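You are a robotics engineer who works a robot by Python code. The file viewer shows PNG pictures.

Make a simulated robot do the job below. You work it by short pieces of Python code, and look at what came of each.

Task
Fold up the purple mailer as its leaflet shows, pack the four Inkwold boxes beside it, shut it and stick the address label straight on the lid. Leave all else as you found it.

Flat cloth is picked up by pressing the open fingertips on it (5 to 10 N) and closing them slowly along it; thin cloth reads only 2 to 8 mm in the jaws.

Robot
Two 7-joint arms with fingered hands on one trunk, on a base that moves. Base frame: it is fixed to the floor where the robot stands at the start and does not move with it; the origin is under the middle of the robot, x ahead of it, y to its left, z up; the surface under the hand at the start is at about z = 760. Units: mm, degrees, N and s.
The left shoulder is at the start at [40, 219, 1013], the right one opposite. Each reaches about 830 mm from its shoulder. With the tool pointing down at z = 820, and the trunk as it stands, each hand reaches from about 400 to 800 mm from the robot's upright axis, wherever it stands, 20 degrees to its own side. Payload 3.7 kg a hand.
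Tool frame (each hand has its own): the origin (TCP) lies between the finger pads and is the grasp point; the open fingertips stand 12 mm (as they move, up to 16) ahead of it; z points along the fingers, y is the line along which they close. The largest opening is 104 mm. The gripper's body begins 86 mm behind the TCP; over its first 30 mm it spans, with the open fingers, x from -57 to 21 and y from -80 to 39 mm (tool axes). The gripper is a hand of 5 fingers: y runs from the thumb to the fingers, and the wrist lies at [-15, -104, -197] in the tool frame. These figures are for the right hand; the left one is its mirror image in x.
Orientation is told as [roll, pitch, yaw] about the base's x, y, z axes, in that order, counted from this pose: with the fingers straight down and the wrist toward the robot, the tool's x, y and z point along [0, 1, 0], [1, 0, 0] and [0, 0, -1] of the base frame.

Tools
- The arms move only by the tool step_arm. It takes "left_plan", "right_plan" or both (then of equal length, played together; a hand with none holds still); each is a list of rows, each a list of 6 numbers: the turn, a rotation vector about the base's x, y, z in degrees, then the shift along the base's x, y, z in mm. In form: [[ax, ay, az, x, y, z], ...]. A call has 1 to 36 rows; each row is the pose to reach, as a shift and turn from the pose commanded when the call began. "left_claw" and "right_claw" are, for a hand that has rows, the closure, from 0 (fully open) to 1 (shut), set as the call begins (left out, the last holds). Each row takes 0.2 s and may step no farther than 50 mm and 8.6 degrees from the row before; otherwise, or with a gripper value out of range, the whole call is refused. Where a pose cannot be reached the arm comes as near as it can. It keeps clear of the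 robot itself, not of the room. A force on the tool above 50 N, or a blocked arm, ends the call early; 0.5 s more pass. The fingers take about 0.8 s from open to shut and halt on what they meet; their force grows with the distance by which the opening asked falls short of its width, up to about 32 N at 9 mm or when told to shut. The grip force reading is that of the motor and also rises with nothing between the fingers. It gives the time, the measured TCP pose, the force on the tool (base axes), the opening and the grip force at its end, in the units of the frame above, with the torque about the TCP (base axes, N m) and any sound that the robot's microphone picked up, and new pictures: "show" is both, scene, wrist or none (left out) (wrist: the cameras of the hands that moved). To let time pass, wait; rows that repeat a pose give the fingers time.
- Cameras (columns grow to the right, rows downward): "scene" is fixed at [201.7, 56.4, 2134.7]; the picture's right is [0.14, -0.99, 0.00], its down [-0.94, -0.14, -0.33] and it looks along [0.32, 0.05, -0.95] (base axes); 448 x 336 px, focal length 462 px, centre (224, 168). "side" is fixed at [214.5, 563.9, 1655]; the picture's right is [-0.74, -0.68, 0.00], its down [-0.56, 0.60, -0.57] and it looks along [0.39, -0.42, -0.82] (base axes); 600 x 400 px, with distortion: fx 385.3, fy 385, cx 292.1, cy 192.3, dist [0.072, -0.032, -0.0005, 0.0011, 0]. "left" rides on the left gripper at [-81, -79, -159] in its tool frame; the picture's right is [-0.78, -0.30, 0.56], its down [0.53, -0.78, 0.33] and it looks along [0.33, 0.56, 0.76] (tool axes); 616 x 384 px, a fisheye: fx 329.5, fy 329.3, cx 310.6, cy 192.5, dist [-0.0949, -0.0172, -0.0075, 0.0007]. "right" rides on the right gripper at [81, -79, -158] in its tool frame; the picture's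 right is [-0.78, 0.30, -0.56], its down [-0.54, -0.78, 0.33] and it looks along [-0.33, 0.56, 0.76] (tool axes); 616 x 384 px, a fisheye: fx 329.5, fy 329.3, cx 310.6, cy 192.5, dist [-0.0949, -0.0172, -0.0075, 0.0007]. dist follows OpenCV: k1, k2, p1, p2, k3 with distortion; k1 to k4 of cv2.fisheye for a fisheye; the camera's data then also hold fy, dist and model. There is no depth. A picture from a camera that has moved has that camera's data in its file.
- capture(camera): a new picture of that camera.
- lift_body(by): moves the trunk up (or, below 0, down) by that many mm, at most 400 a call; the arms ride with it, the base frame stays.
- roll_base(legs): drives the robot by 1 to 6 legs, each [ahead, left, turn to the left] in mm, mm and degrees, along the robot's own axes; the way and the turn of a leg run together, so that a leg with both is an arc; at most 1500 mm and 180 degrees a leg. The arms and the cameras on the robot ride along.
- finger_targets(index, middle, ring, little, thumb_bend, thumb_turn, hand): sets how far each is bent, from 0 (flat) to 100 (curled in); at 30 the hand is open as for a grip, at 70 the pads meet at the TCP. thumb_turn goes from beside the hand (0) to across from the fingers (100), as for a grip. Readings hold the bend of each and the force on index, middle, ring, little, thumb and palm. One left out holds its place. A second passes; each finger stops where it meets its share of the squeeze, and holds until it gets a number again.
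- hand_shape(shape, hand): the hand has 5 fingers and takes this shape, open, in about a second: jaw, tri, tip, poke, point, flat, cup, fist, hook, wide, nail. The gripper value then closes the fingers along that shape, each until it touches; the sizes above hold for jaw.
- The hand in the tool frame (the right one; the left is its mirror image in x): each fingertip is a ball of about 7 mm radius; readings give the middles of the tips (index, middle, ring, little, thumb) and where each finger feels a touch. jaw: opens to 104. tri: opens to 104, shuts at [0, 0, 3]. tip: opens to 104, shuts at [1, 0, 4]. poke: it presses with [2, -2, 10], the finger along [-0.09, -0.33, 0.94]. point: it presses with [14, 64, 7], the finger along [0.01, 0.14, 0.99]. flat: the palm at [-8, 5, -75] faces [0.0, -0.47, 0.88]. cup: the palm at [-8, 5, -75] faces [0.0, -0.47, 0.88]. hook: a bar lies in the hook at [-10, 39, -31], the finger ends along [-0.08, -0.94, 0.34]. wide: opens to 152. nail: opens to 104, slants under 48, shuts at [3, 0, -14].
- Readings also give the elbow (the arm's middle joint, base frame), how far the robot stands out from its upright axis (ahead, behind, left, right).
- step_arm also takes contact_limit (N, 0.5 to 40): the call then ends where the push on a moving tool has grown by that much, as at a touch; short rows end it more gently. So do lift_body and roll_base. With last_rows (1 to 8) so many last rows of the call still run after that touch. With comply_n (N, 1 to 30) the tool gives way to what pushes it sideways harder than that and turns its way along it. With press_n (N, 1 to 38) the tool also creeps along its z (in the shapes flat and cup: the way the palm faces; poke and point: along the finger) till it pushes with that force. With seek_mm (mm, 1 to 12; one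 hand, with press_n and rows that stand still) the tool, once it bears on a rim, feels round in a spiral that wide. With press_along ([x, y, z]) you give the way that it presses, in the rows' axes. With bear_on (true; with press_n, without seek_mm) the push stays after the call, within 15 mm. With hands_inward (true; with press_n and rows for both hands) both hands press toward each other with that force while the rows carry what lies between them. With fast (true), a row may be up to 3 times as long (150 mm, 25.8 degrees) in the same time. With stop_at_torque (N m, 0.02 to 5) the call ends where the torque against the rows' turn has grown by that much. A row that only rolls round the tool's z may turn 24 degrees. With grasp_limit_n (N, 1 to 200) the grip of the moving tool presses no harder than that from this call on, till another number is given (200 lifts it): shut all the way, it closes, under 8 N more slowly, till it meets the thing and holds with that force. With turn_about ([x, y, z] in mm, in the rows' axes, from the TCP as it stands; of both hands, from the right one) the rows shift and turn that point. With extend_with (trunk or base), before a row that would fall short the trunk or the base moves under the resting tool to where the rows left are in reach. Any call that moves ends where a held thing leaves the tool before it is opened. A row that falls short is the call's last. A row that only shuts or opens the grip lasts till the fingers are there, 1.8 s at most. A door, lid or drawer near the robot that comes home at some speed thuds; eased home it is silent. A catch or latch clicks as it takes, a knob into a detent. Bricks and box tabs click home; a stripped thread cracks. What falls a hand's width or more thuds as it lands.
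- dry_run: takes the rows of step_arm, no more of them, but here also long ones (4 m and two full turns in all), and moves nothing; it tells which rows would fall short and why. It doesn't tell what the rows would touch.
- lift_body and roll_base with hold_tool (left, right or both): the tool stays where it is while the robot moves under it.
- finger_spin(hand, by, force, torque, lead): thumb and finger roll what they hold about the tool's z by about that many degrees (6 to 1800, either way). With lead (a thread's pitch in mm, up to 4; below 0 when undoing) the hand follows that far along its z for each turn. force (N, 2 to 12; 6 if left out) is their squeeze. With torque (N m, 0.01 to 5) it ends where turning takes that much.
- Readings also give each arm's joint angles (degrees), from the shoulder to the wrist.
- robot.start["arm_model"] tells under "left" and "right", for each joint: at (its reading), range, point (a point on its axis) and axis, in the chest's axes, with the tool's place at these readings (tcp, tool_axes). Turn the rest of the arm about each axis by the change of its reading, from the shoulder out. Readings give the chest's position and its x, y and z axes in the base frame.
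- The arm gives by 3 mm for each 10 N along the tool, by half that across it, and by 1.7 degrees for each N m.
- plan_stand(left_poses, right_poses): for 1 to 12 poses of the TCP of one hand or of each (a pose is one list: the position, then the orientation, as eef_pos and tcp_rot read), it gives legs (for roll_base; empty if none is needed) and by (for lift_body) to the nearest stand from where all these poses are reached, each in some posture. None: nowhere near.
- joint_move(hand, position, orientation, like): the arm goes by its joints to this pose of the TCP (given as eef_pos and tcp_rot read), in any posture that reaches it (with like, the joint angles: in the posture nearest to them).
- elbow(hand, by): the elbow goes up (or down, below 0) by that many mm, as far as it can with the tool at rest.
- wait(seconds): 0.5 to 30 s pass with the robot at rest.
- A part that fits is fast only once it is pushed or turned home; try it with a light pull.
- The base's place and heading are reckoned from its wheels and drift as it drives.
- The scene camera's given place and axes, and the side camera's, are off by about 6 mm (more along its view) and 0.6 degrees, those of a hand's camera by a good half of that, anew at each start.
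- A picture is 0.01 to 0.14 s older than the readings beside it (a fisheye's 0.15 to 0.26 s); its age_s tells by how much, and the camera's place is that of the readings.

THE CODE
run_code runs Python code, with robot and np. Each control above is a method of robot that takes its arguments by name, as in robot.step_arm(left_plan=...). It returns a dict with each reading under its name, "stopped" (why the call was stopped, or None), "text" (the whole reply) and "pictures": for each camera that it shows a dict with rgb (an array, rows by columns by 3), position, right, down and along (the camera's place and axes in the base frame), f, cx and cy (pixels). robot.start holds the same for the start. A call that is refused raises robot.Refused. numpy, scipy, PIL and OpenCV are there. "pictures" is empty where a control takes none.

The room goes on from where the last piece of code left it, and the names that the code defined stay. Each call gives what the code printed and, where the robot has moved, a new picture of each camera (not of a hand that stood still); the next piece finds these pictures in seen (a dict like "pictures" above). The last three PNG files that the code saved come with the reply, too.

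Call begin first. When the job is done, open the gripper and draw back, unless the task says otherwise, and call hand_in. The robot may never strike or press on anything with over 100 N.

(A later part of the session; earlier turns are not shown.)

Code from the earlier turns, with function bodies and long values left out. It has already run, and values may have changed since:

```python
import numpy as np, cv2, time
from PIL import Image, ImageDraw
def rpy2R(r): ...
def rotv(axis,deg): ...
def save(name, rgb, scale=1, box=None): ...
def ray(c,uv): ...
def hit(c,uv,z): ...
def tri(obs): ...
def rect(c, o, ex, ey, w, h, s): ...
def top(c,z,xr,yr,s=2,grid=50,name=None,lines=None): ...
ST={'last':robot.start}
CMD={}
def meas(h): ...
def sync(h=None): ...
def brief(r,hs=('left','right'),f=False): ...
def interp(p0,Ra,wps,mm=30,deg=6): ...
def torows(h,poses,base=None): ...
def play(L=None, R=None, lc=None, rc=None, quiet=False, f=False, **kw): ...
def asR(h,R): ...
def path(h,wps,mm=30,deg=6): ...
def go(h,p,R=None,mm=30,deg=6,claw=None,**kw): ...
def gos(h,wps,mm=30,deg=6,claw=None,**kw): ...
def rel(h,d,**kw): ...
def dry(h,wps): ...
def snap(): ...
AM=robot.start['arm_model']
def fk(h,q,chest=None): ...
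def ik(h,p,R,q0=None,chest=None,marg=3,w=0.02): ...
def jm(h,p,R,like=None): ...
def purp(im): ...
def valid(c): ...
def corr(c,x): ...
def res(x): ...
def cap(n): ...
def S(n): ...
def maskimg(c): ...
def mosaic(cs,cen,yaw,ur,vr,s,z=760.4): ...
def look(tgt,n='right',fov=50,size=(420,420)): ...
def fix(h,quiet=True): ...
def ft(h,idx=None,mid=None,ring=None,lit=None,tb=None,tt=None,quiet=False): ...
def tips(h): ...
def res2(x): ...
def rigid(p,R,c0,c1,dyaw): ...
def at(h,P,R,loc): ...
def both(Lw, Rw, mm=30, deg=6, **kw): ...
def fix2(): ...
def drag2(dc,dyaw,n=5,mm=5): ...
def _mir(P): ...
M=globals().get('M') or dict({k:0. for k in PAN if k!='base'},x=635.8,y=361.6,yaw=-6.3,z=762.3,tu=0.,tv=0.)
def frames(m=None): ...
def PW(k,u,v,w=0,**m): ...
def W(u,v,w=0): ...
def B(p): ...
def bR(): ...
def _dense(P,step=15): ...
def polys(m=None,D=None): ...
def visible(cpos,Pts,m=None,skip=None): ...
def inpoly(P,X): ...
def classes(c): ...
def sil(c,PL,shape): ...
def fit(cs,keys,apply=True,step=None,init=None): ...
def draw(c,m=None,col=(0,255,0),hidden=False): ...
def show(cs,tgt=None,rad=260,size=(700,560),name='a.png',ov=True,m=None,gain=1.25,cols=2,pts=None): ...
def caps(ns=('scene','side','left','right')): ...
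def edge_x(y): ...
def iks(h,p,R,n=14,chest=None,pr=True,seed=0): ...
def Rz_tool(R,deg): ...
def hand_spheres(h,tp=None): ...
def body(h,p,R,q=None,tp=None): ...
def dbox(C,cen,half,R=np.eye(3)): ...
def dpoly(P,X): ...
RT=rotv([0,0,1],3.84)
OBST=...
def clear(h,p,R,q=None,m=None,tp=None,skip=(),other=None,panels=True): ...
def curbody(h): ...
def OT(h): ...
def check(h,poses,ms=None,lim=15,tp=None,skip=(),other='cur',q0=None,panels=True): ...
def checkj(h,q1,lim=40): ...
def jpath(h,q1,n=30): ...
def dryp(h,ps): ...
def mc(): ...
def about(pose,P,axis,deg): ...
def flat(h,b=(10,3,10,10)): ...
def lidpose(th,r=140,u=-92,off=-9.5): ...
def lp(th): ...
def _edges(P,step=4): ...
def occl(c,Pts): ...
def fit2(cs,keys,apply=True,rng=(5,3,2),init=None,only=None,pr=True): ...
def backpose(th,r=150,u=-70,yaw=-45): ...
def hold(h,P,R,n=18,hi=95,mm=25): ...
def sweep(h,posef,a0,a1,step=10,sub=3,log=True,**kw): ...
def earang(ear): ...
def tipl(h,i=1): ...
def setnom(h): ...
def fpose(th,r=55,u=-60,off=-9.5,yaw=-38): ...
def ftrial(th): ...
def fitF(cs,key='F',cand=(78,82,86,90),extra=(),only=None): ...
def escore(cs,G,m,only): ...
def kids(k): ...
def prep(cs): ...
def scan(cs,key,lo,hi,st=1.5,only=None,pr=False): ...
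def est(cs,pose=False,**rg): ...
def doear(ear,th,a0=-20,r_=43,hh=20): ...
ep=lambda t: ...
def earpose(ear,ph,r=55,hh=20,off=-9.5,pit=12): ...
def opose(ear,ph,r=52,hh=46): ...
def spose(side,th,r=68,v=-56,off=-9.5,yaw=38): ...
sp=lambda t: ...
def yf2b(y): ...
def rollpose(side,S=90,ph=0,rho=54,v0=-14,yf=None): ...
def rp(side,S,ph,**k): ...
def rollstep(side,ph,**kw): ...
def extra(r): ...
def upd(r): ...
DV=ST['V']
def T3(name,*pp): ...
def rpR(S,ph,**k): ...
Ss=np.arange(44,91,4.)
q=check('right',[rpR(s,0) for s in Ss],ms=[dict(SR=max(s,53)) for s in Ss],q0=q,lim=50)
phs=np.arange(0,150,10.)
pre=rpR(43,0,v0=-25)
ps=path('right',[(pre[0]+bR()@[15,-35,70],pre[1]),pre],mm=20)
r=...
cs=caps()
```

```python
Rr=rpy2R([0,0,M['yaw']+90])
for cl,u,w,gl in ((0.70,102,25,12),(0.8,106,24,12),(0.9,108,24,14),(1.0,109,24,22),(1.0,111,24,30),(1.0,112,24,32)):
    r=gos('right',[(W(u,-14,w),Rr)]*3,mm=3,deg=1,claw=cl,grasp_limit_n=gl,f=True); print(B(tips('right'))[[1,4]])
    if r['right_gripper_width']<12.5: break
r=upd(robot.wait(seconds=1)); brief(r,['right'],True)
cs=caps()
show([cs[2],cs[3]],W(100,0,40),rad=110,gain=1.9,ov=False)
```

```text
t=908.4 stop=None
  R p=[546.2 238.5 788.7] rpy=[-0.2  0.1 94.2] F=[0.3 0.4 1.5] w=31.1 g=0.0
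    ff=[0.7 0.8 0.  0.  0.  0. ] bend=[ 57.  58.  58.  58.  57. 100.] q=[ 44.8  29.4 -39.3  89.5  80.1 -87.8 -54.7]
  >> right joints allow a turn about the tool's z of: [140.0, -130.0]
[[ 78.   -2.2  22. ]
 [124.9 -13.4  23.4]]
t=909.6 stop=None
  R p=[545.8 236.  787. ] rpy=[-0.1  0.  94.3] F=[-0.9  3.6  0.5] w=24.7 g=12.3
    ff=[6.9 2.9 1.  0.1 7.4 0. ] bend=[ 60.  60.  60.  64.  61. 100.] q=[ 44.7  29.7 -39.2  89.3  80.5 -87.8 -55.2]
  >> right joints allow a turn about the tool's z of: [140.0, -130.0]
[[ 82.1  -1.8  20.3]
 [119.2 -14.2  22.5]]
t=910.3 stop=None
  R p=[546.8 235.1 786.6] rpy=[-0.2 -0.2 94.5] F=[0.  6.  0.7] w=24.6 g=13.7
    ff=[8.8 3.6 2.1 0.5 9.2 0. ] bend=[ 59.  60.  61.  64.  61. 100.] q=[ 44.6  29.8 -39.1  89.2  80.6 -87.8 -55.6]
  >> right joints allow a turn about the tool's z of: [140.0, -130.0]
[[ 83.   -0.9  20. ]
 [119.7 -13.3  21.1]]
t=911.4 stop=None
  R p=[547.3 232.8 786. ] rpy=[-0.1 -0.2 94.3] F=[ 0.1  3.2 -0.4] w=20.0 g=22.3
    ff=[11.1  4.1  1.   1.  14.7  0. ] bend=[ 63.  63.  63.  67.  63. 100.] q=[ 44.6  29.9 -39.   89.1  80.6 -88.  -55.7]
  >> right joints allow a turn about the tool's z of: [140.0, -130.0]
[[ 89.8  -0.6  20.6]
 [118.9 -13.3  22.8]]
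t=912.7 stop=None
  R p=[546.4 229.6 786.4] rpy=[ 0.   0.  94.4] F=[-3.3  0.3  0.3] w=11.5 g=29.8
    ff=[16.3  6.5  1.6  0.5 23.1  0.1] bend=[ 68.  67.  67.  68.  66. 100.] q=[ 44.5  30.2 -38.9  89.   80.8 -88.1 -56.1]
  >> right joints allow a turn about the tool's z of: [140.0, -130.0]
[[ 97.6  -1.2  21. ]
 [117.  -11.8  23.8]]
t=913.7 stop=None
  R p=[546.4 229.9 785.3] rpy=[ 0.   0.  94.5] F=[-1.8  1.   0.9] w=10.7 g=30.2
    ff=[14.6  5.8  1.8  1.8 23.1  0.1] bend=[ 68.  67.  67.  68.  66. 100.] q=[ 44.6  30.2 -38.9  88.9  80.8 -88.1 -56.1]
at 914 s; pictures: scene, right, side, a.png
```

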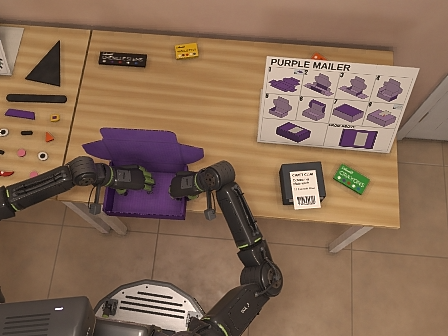

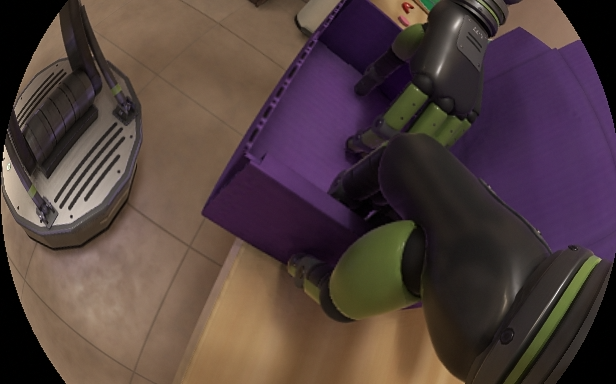

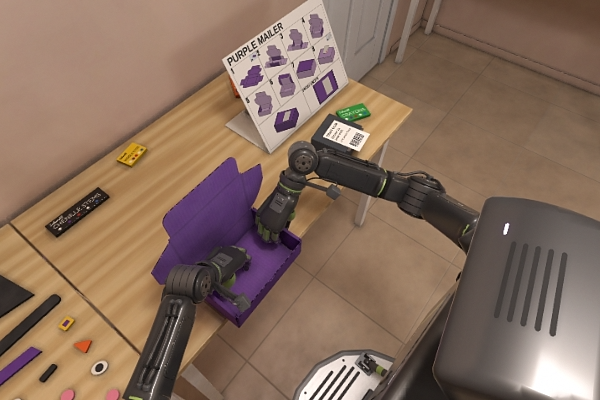

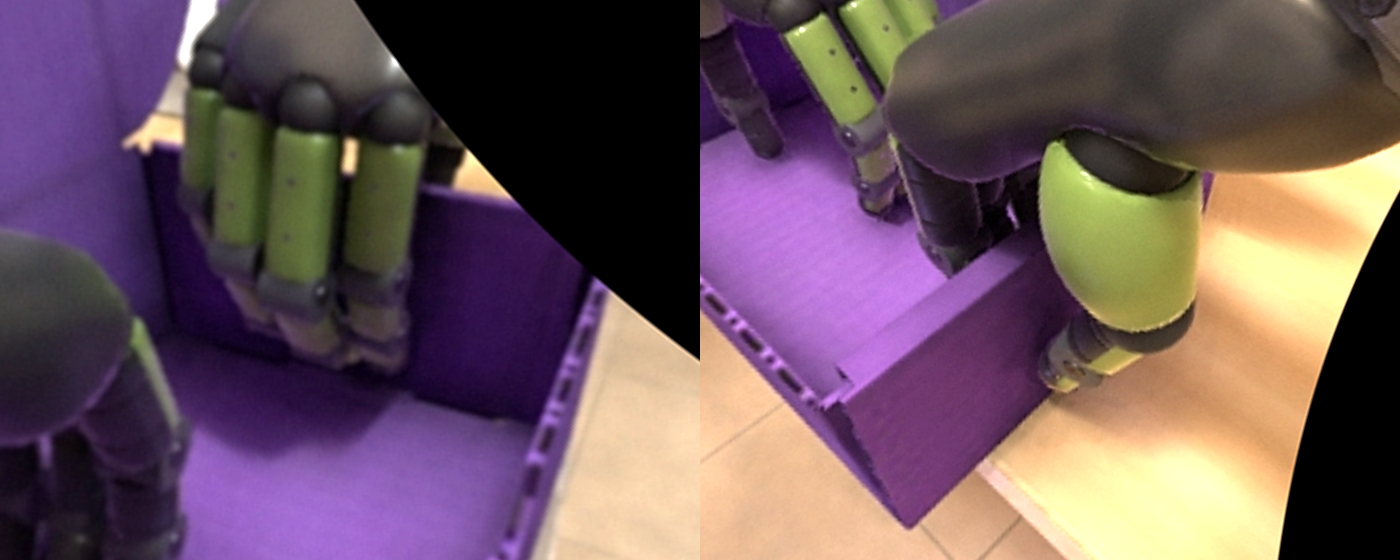

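```python
r=play(R=[CMD['right']]*4,rc=0.7,f=True)
r=upd(robot.wait(seconds=1))
r=rel('right',[0,0,90],mm=12,quiet=True)
r=go('right',[490,130,900],[0,0,55],quiet=True)
sync('left'); r=rel('left',[0,0,10],mm=3,quiet=True); r=gos('left',[(W(-35,0,40),None),(W(-35,-5,120),None),([480,560,900],[0,0,-50])],mm=20,f=True)
M.update(SR=90,tR=90,iR=90,SL=90,eFR=90,eBR=90)
cs=caps(); fit(cs,['x','y','yaw'],step=(2,1)); fit2(cs,['x','y','yaw','z','SL','SR','B','F','fL','fR','lid','tuck'])
show([cs[2],cs[3]],W(0,0,30),rad=150,gain=1.7,size=(780,600),ov=False)
```

```text
!! 915.6 ['heard: click, click']
t=915.6 stop=None
  R p=[546.9 229.5 785.8] rpy=[-0.1  0.  94.2] F=[0.1 0.  0.9] w=30.3 g=0.1
    ff=[0.1 0.  0.  0.  0.1 0. ] bend=[ 58.  59.  58.  58.  59. 100.] q=[ 44.6  30.2 -38.9  89.1  80.7 -88.  -55.9]
  heard: click, click
  >> right joints allow a turn about the tool's z of: [140.0, -130.0]
  >> heard: click, click
t=925.7 stop=None
  L p=[478.3 562.7 891.1] rpy=[ -0.5   0.  -49.8] F=[ 0.2 -0.1  0.5] w=56.3 g=0.0
    ff=[0.  0.1 0.1 0.1 0.  0. ] bend=[ 48.  48.  48.  48.  49. 100.] q=[ 64.5  73.2 -62.4 126.4  85.1 -59.7   2.2]
  >> left joints allow a turn about the tool's z of: [190.0, -140.0]
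fit {'x': 550.1, 'y': 346.1, 'yaw': 4.7} 23578
fit2 x=549.8 y=346.0 yaw=4.6 z=760.0 SL=90.6 SR=90.1 B=84.3 F=87.2 fL=10.3(?2) fR=1.4(?2) lid=1.5 tuck=2.1 n 3011 med 0.25
at 926 s; pictures: scene, right, left, side, a.png
```

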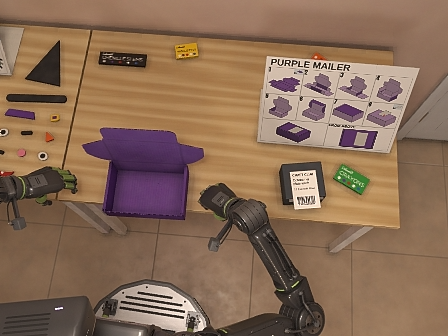

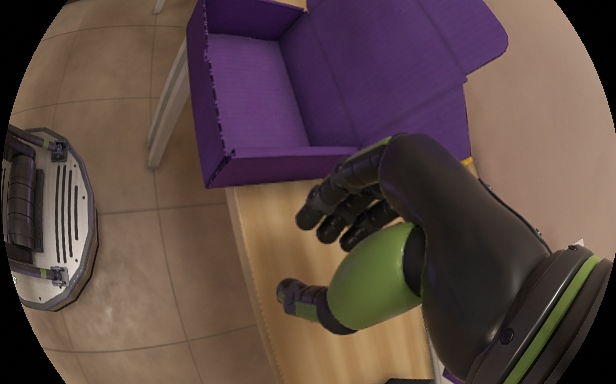

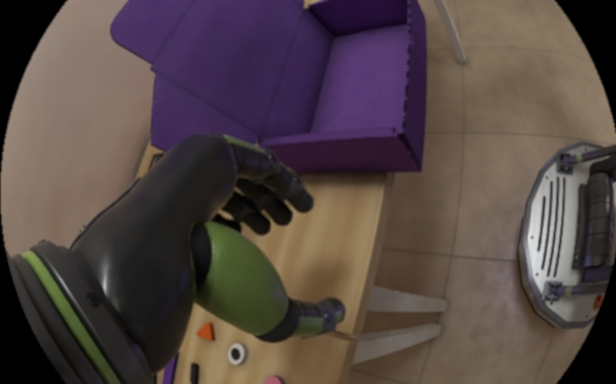

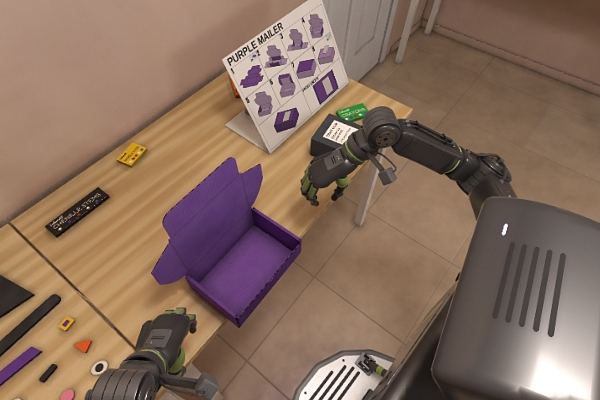

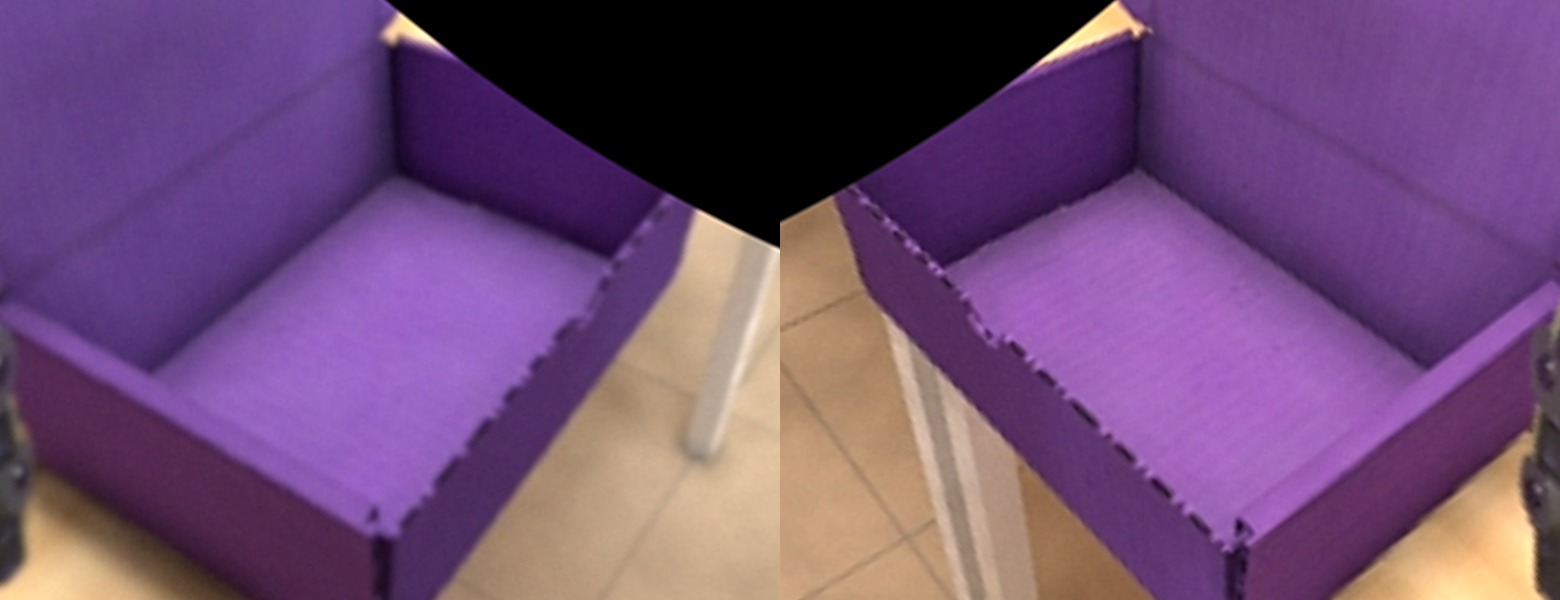

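```python
Rr=rpy2R([0,0,M['yaw']+90])
ps=path('right',[(W(113,-14,130),Rr),(W(113,-14,40),Rr)],mm=15); check('right',ps,lim=15)
r=play(R=ps,quiet=True); fix('right')
r=play(R=[CMD['right']]*5,rc=1.0,grasp_limit_n=12,f=True)
r=rel('right',[0,0,1.5],quiet=True)
r=go('right',CMD['right'][0]+RT@[65,0,0],mm=5,f=True)
r=rel('right',[0,0,-1.5],quiet=True)
r=play(R=[CMD['right']]*4,rc=0.7,quiet=True)
r=rel('right',[0,0,90],mm=12,quiet=True)
r=go('right',[520,60,930],[0,0,55],quiet=True)
M['x']+=65; M['y']+=4
cs=caps(); fit(cs,['x','y','yaw'],step=(4,2,1)); fit2(cs,['x','y','yaw','z','B','F'])
```

```text
right n=14 ikerr 0 (18, 'J6', 7) [ 46.  31. -39.  90.  82. -89. -54.] eFR:14(tip4@12) SR:10(tip4@13) tR:12(tip2@11) iR:10(tip1@11)
t=932.2 stop=None
  R p=[545.8 231.1 801.5] rpy=[ 0.1  0.2 94.5] F=[ 0.5 -0.4  0. ] w=4.5 g=12.2
    ff=[ 6.7  3.2  0.6  0.6 11.1  0. ] bend=[ 69.  69.  70.  71.  68. 100.] q=[ 46.4  31.  -39.6  90.9  82.3 -88.8 -53.6]
  >> right joints allow a turn about the tool's z of: [120.0, -130.0]
t=935.7 stop=None
  R p=[609.5 238.7 803.4] rpy=[ 0.1  0.2 94.4] F=[ 0.5 -1.3 -0.5] w=4.4 g=12.3
    ff=[ 6.3  3.7  1.   0.4 11.2  0. ] bend=[ 69.  69.  70.  71.  68. 100.] q=[ 55.1  23.3 -41.2  71.   81.2 -89.8 -62.6]
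  >> right joints allow a turn about the tool's z of: [150.0, -70.0]
fit {'x': 619.8, 'y': 350.0, 'yaw': 1.9} 23315
fit2 x=620.5 y=350.0 yaw=2.0 z=759.3 B=84.4 F=87.2 n 2987 med 0.24
at 942 s; pictures: scene, right, side
```

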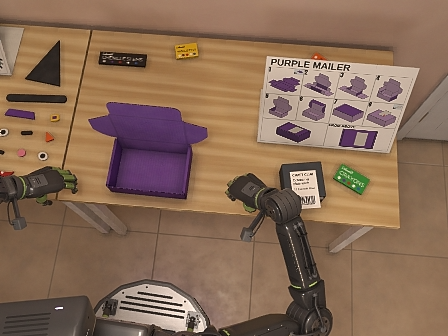

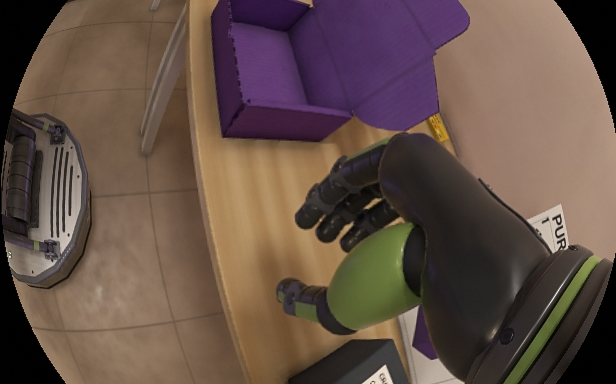

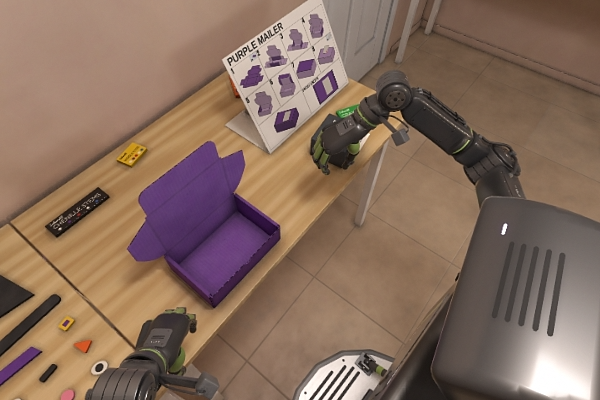

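```python
ps=path('right',[([400,20,900],[0,-20,115])]); check('right',ps,lim=40)
r=play(R=ps,f=True); upd(robot.wait(seconds=.5)); cb=cap('right'); print(r['stands out'],r['robot x, y, heading'])
im=rect(cb,[-250,352,1200],[1,0,0],[0,0,-1],1000,1200,0.7).copy()
for x in range(-200,751,100):
    cv2.putText(im,str(x),(int((x+250)*.7),12),0,.45,(255,255,0),1)
    for z in range(0,1201,100):
        cv2.drawMarker(im,(int((x+250)*.7),int((1200-z)*.7)),(0,255,255),cv2.MARKER_CROSS,7,1); cv2.putText(im,str(z),(2,int((1200-z)*.7)),0,.45,(255,255,0),1)
Image.fromarray(im).save('a.png')
```

```text
right n=11 ikerr 0 (3, 'J6', 9) [  28.   64.  -14.   93.  127. -112.  -84.] 
t=945.4 stop=None
  R p=[399.6  21.4 902.1] rpy=[ -0.3 -20.3 115.3] F=[0.2 0.8 0.3] w=31.1 g=0.0
    ff=[0.1 0.1 0.1 0.  0.  0. ] bend=[ 58.  58.  59.  58.  58. 100.] q=[  30.5   68.4  -21.    93.9  131.1 -108.1  -87.5]
  >> right joints allow a turn about the tool's z of: [120.0, -90.0]
[466.0, 385.0, 588.0, 579.0] [82.9, 351.8, -0.4]
at 946 s; pictures: scene, right, side, a.png
```

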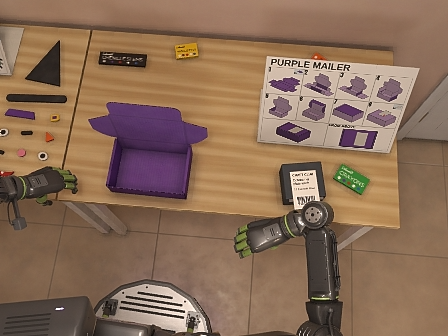

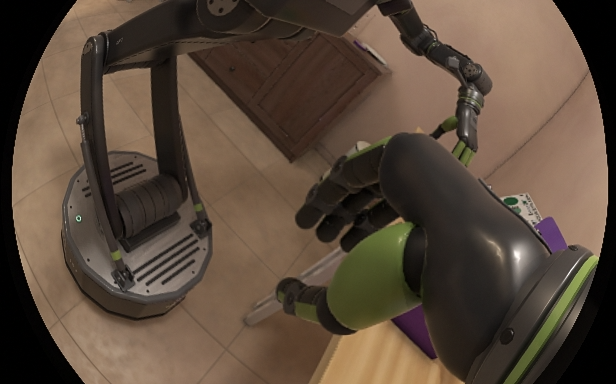

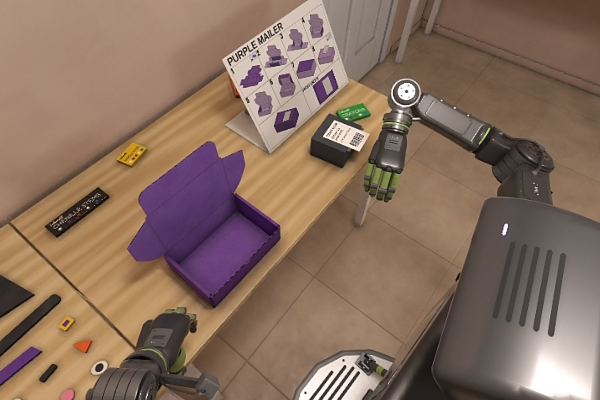

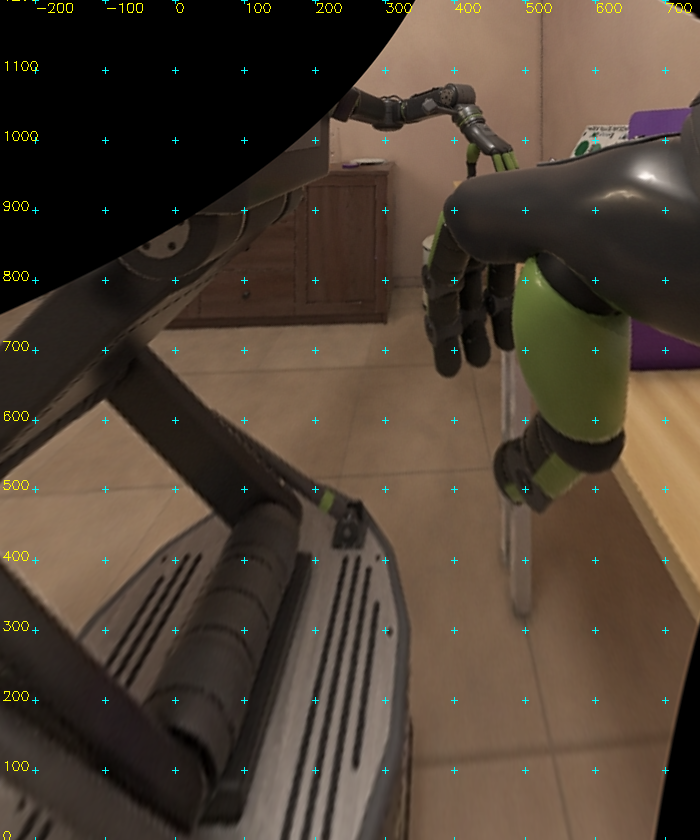

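```python
sd=S('side'); sc_=S('scene')
print('legs',hit(sd,(360,224),0),hit(sc_,(105,230),0),hit(sc_,(124,232),0),hit(sc_,(333,251),0))
r=gos('right',[([470,100,960],[0,-5,55]),([520,130,1010],[0,0,10])],claw=0,f=True)
r=go('left',[500,700,1010],[0,0,-15],claw=0,f=True)
r=upd(robot.roll_base(legs=[[290,-50,0]])); sync(); brief(r,f=True); print(r['robot x, y, heading'],r['chest position'])
```

```text
legs [ 601.  -381.4   -0. ] [545.6 678.5   0. ] [548.9 588.4   0. ] [ 597.8 -382.7    0. ]
t=950.8 stop=None
  R p=[ 520.   131.3 1009.1] rpy=[-0.1  0.1 10.2] F=[-0.1 -1.3  0.4] w=102.9 g=0.0
    ff=[0.  0.  0.1 0.1 0.1 0. ] bend=[31. 30. 30. 30. 30. 97.] q=[  69.    53.   -38.3  124.    68.  -101.7   44.4]
  >> right joints allow a turn about the tool's z of: [150.0, -200.0]
t=953.1 stop=None
  L p=[496.7 699.3 998. ] rpy=[ -0.3   0.2 -14.9] F=[-1.   0.6 -0.2] w=101.5 g=0.0
    ff=[0.  0.1 0.  0.  0.  0.1] bend=[30. 31. 30. 30. 30. 97.] q=[ 73.8  85.7 -51.5 119.5  88.  -75.3  20.2]
  >> left joints allow a turn about the tool's z of: [180.0, -160.0]
t=955.7 stop=None
  L p=[789.5 648.1 998.6] rpy=[ -0.5   0.3 -15. ] F=[-0.3 -0.6  0.6] w=101.5 g=0.0
    ff=[0.1 0.  0.  0.1 0.  0. ] bend=[30. 31. 30. 30. 30. 97.] q=[ 73.8  85.7 -51.5 119.5  88.  -75.3  20.2]
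  R p=[ 811.    78.6 1010.8] rpy=[-0.2  0.1 10.2] F=[ 0.8 -0.5 -0.3] w=102.9 g=0.1
    ff=[0. 0. 0. 0. 0. 0.] bend=[31. 30. 30. 30. 30. 97.] q=[  69.1   52.9  -38.3  123.9   68.  -101.8   44.4]
[371.5, 297.4, -0.5] [374.0, 300.6, 1092.1]
at 956 s; pictures: scene, right, left, side
```

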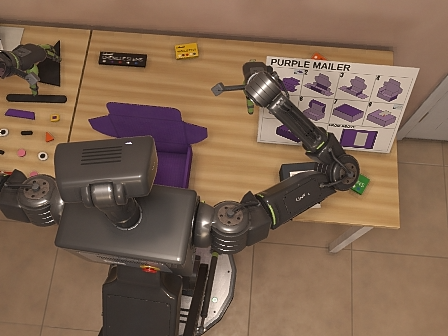

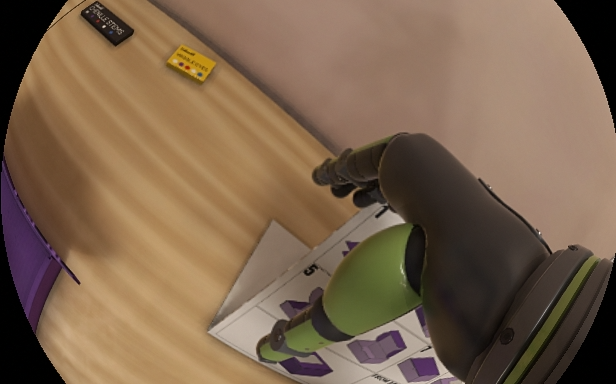

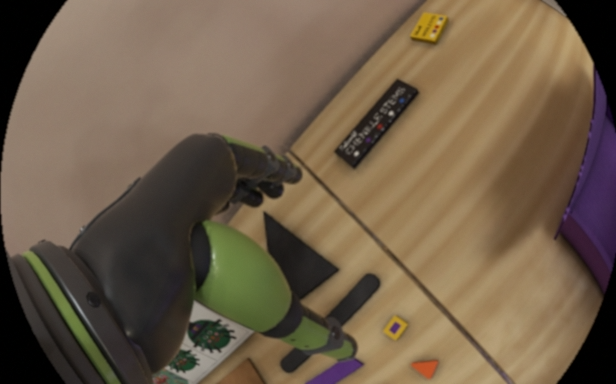

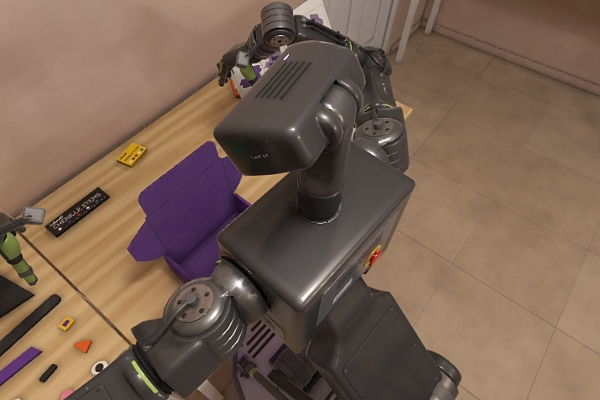

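```python
PICS={}
def shot(h,p,o,name,lim=40):
    ps=path(h,[(p,o)]); check(h,ps,lim=lim)
    if not dryp(h,ps): return None
    r=play(**{h[0].upper():ps},quiet=True); upd(robot.wait(seconds=.6)); PICS[name]=cap(h); return PICS[name]
shot('right',[980,190,930],[0,0,20],'y1')
shot('right',[990,190,960],[0,0,-30],'o1')
shot('right',[1010,140,1080],[0,0,-15],'o2')
shot('left',[950,620,900],[0,0,-15],'k1')
show([PICS[k] for k in ('o1','o2') if k in PICS],[1050,-100,770],rad=160,ov=False,gain=1.4); OV=ST['V']
```

```text
right n=8 ikerr 0 (15, 'J6', 0) [ 71.  26. -53.  84.  52. -81.  25.] leaflet:24(tip3@1)
every row is in reach
right n=9 ikerr 0 (9, 'J6', 8) [  78.   13.  -56.   75.   30. -106.   69.] 
every row is in reach
right n=5 ikerr 0 (9, 'J6', 0) [  91.   17.  -51.   66.   41. -102.   45.] 
every row is in reach
left n=7 ikerr 0 (28, 'J4', 0) [ 70.  58. -60.  90.  71. -66.  14.] 
every row is in reach
at 966 s; pictures: scene, right, left, side, a.png
```

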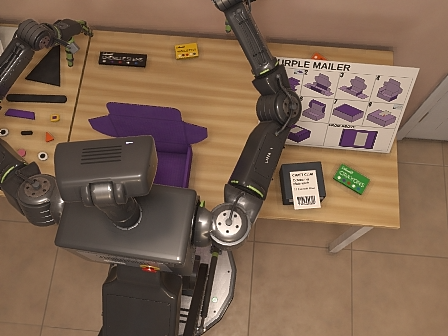

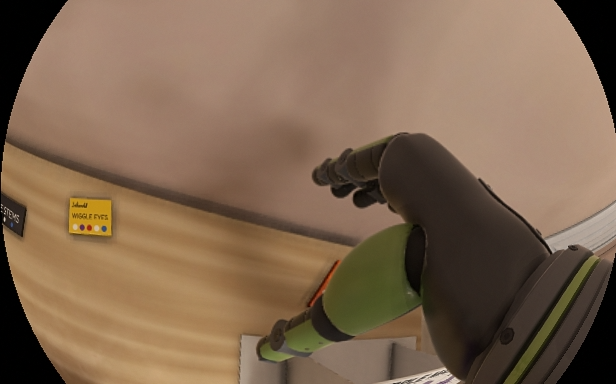

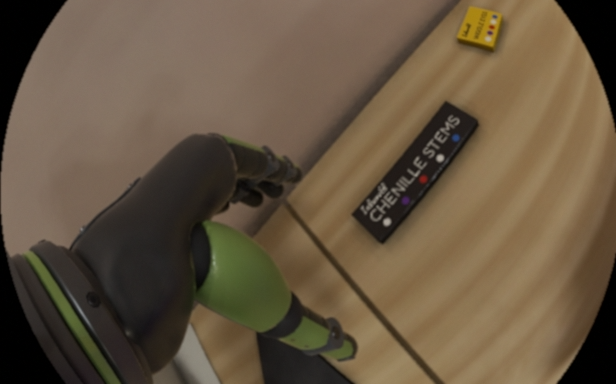

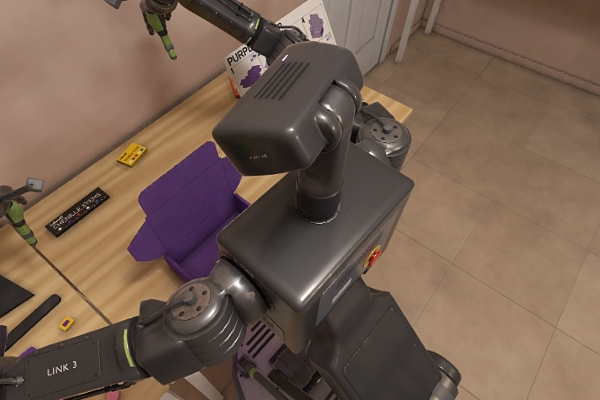

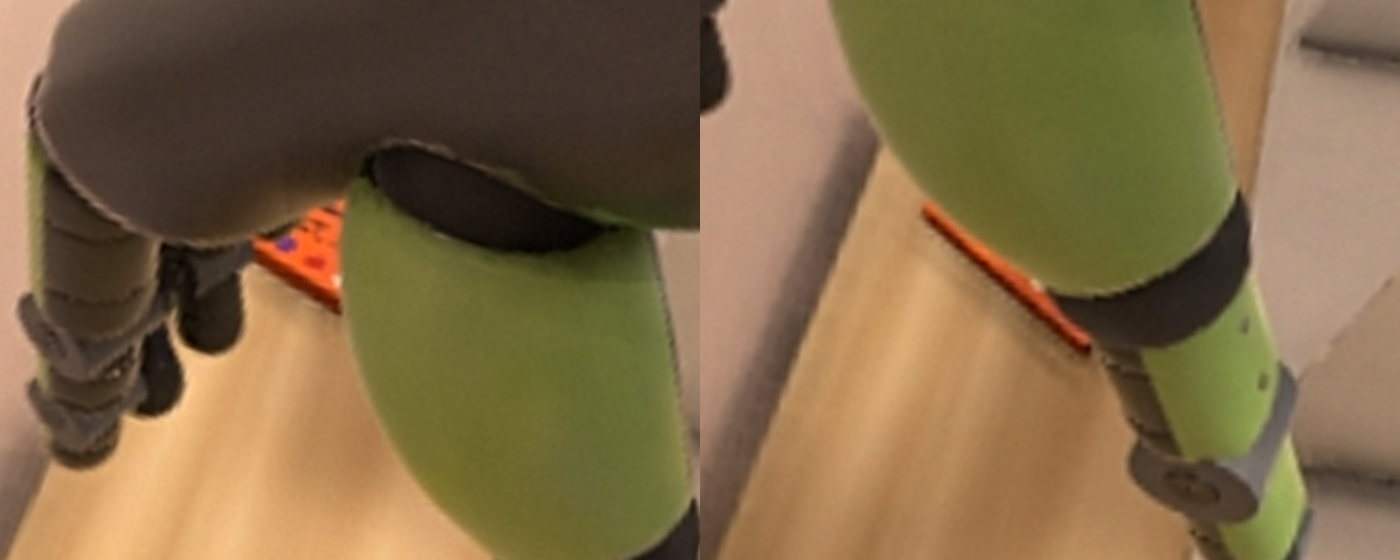

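```python
cs=caps()
save('a.png',cs[0]['rgb'],2.5); save('b.png',cs[1]['rgb'],2)
ims=[PICS[k]['rgb'] for k in ['y1','o1','o2','k1']]
Image.fromarray(np.vstack([np.hstack(ims[:2]),np.hstack(ims[2:]),np.hstack([cs[2]['rgb'],cs[3]['rgb']])])).save('c.png')
for k in PICS: print(k,PICS[k]['position'],PICS[k]['along'])
brief(ST['last'],f=True)
```

```text
y1 [ 882.   239.9 1086.3] [ 0.6 -0.1 -0.8]
o1 [ 966.   299.1 1116.5] [ 0.3 -0.6 -0.8]
o2 [ 958.7  238.3 1237.5] [ 0.4 -0.5 -0.8]
k1 [ 850.8  561.6 1055.6] [ 0.6  0.2 -0.8]
t=966.0 stop=None
  L p=[947.3 618.8 900.1] rpy=[ -0.1   0.1 -15.1] F=[ 0.1 -0.2 -0.2] w=101.5 g=0.1
    ff=[0.1 0.  0.1 0.1 0.  0.1] bend=[30. 31. 30. 30. 30. 97.] q=[ 69.6  58.9 -59.7  91.1  70.6 -66.7  14.5]
  R p=[1010.7  140.2 1080. ] rpy=[  0.1  -0.3 -15. ] F=[ 0.  -0.5  0.9] w=102.9 g=0.0
    ff=[0.  0.1 0.  0.  0.  0.1] bend=[31. 30. 30. 30. 30. 97.] q=[  90.8   17.4  -50.9   67.4   41.  -102.8   45.5]
at 966 s; pictures: a.png, b.png, c.png
```

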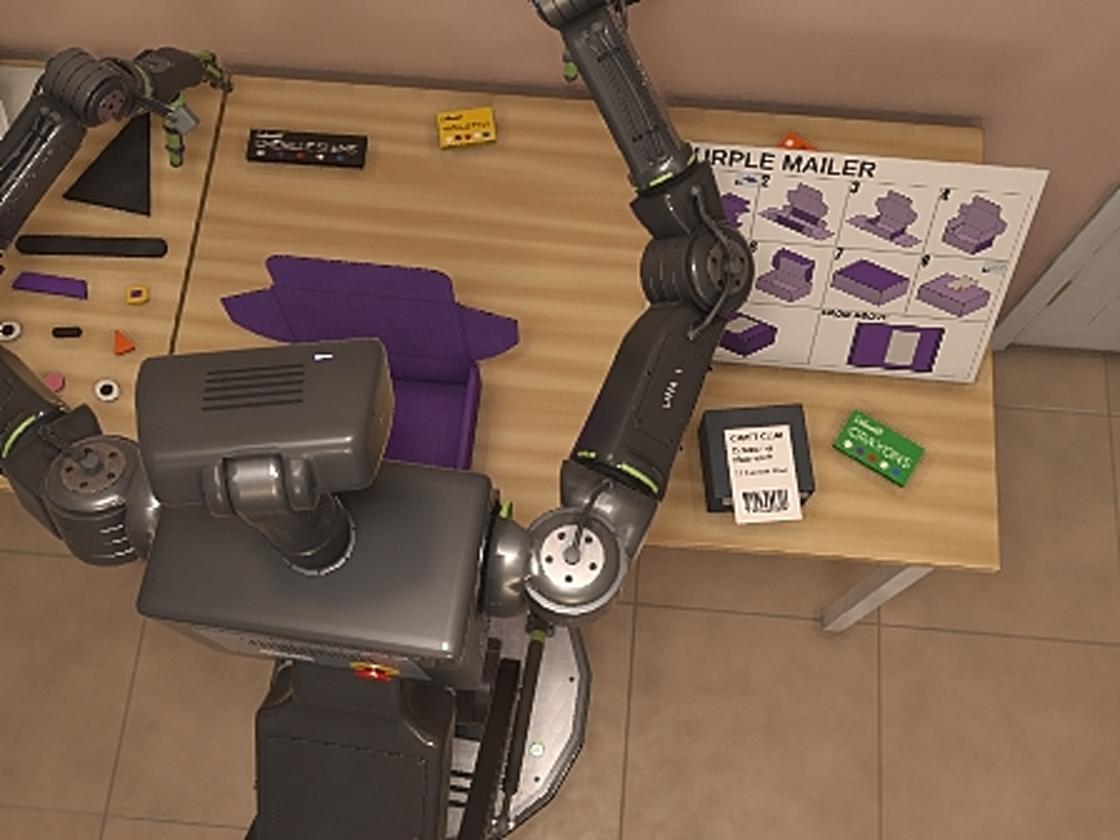

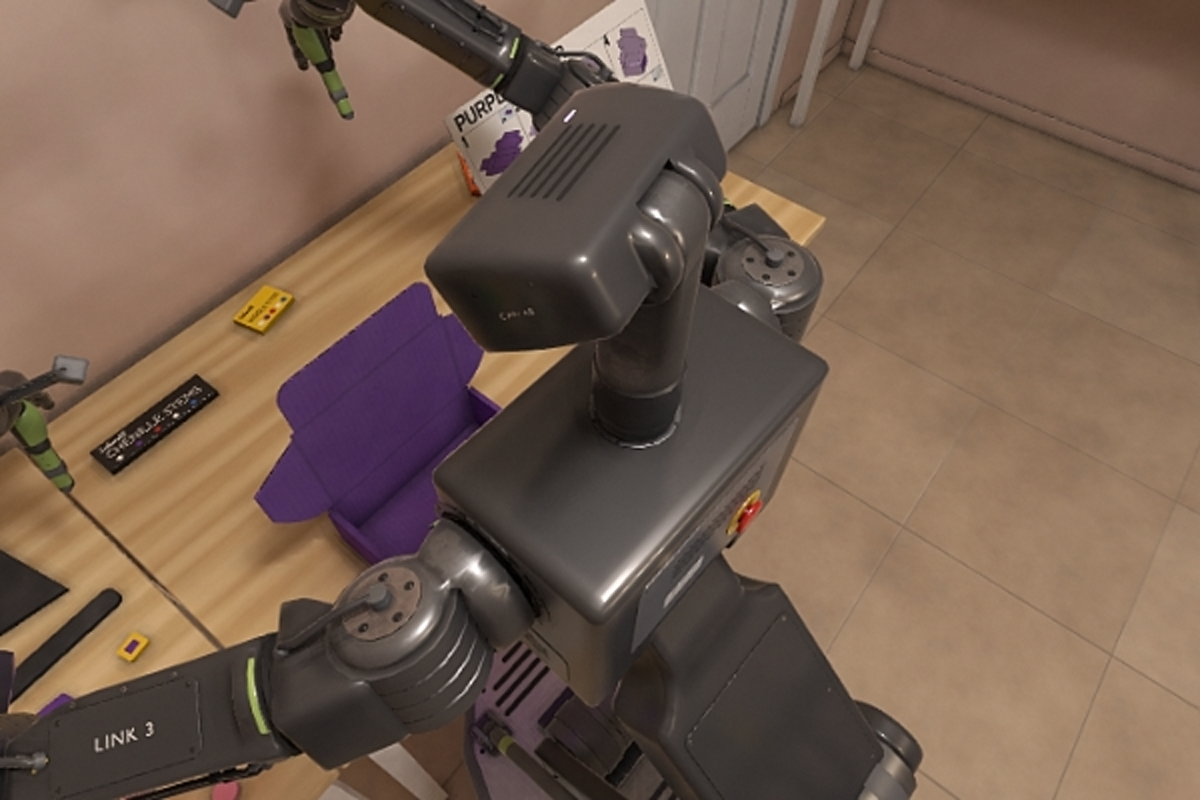

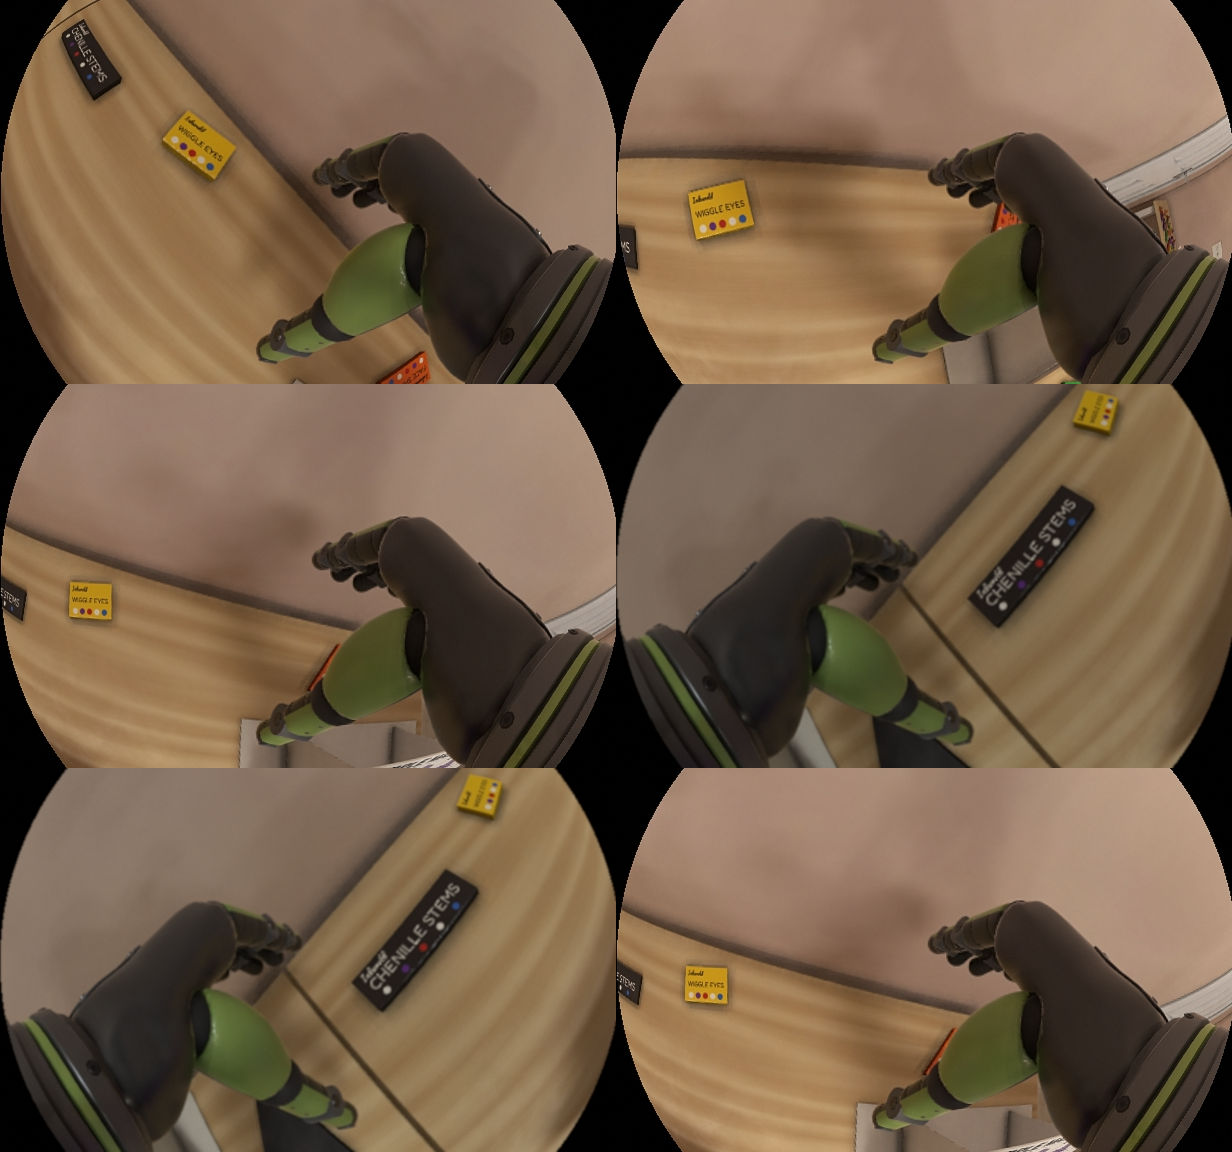

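```python
print(np.array(AM['right']['range']))
for p,o in [((1000,100,1080),(0,0,-60)),((1000,110,1060),(0,0,-70)),((1000,110,1060),(0,-15,-60))]:
    check('right',path('right',[(p,o)]),lim=80)
```

```text
[[ -66.  170.]
 [ -23.  147.]
 [-147.  147.]
 [   2.  144.]
 [-164.  164.]
 [-115.  115.]
 [-172.  172.]]
right n=8 ikerr 0 (3, 'J6', 4) [ 105.   14.  -79.   53.   53. -112.   85.] 
right n=10 ikerr 0 (3, 'J6', 4) [ 106.    9.  -88.   46.   60. -112.   95.] leaflet:67(tip2@9) wall:74(cam@9)
right n=8 ikerr 0 (3, 'J6', 4) [ 105.   14.  -90.   64.   49. -112.   95.]
at 966 s; pictures: none, as the robot has not moved
```

```python
r=go('right',(1000,110,1070),(0,-12,-62),mm=25,deg=6)
robot.wait(seconds=0.5)
PICS['o3']=cap('right'); save('a.png',PICS['o3']['rgb'],2)
top(PICS['o3'],775,(880,1180),(-260,120),s=3,name='b.png')
```

```text
t=968.4 stop=None
  R p=[ 998.2  110.7 1069.1] rpy=[ -0.2 -12.1 -62.2] F=[-0.5  0.2  0.1] w=102.9 g=0.0
  >> right joints allow a turn about the tool's z of: [30.0, -150.0]
at 969 s; pictures: scene, right, side, a.png, b.png
```

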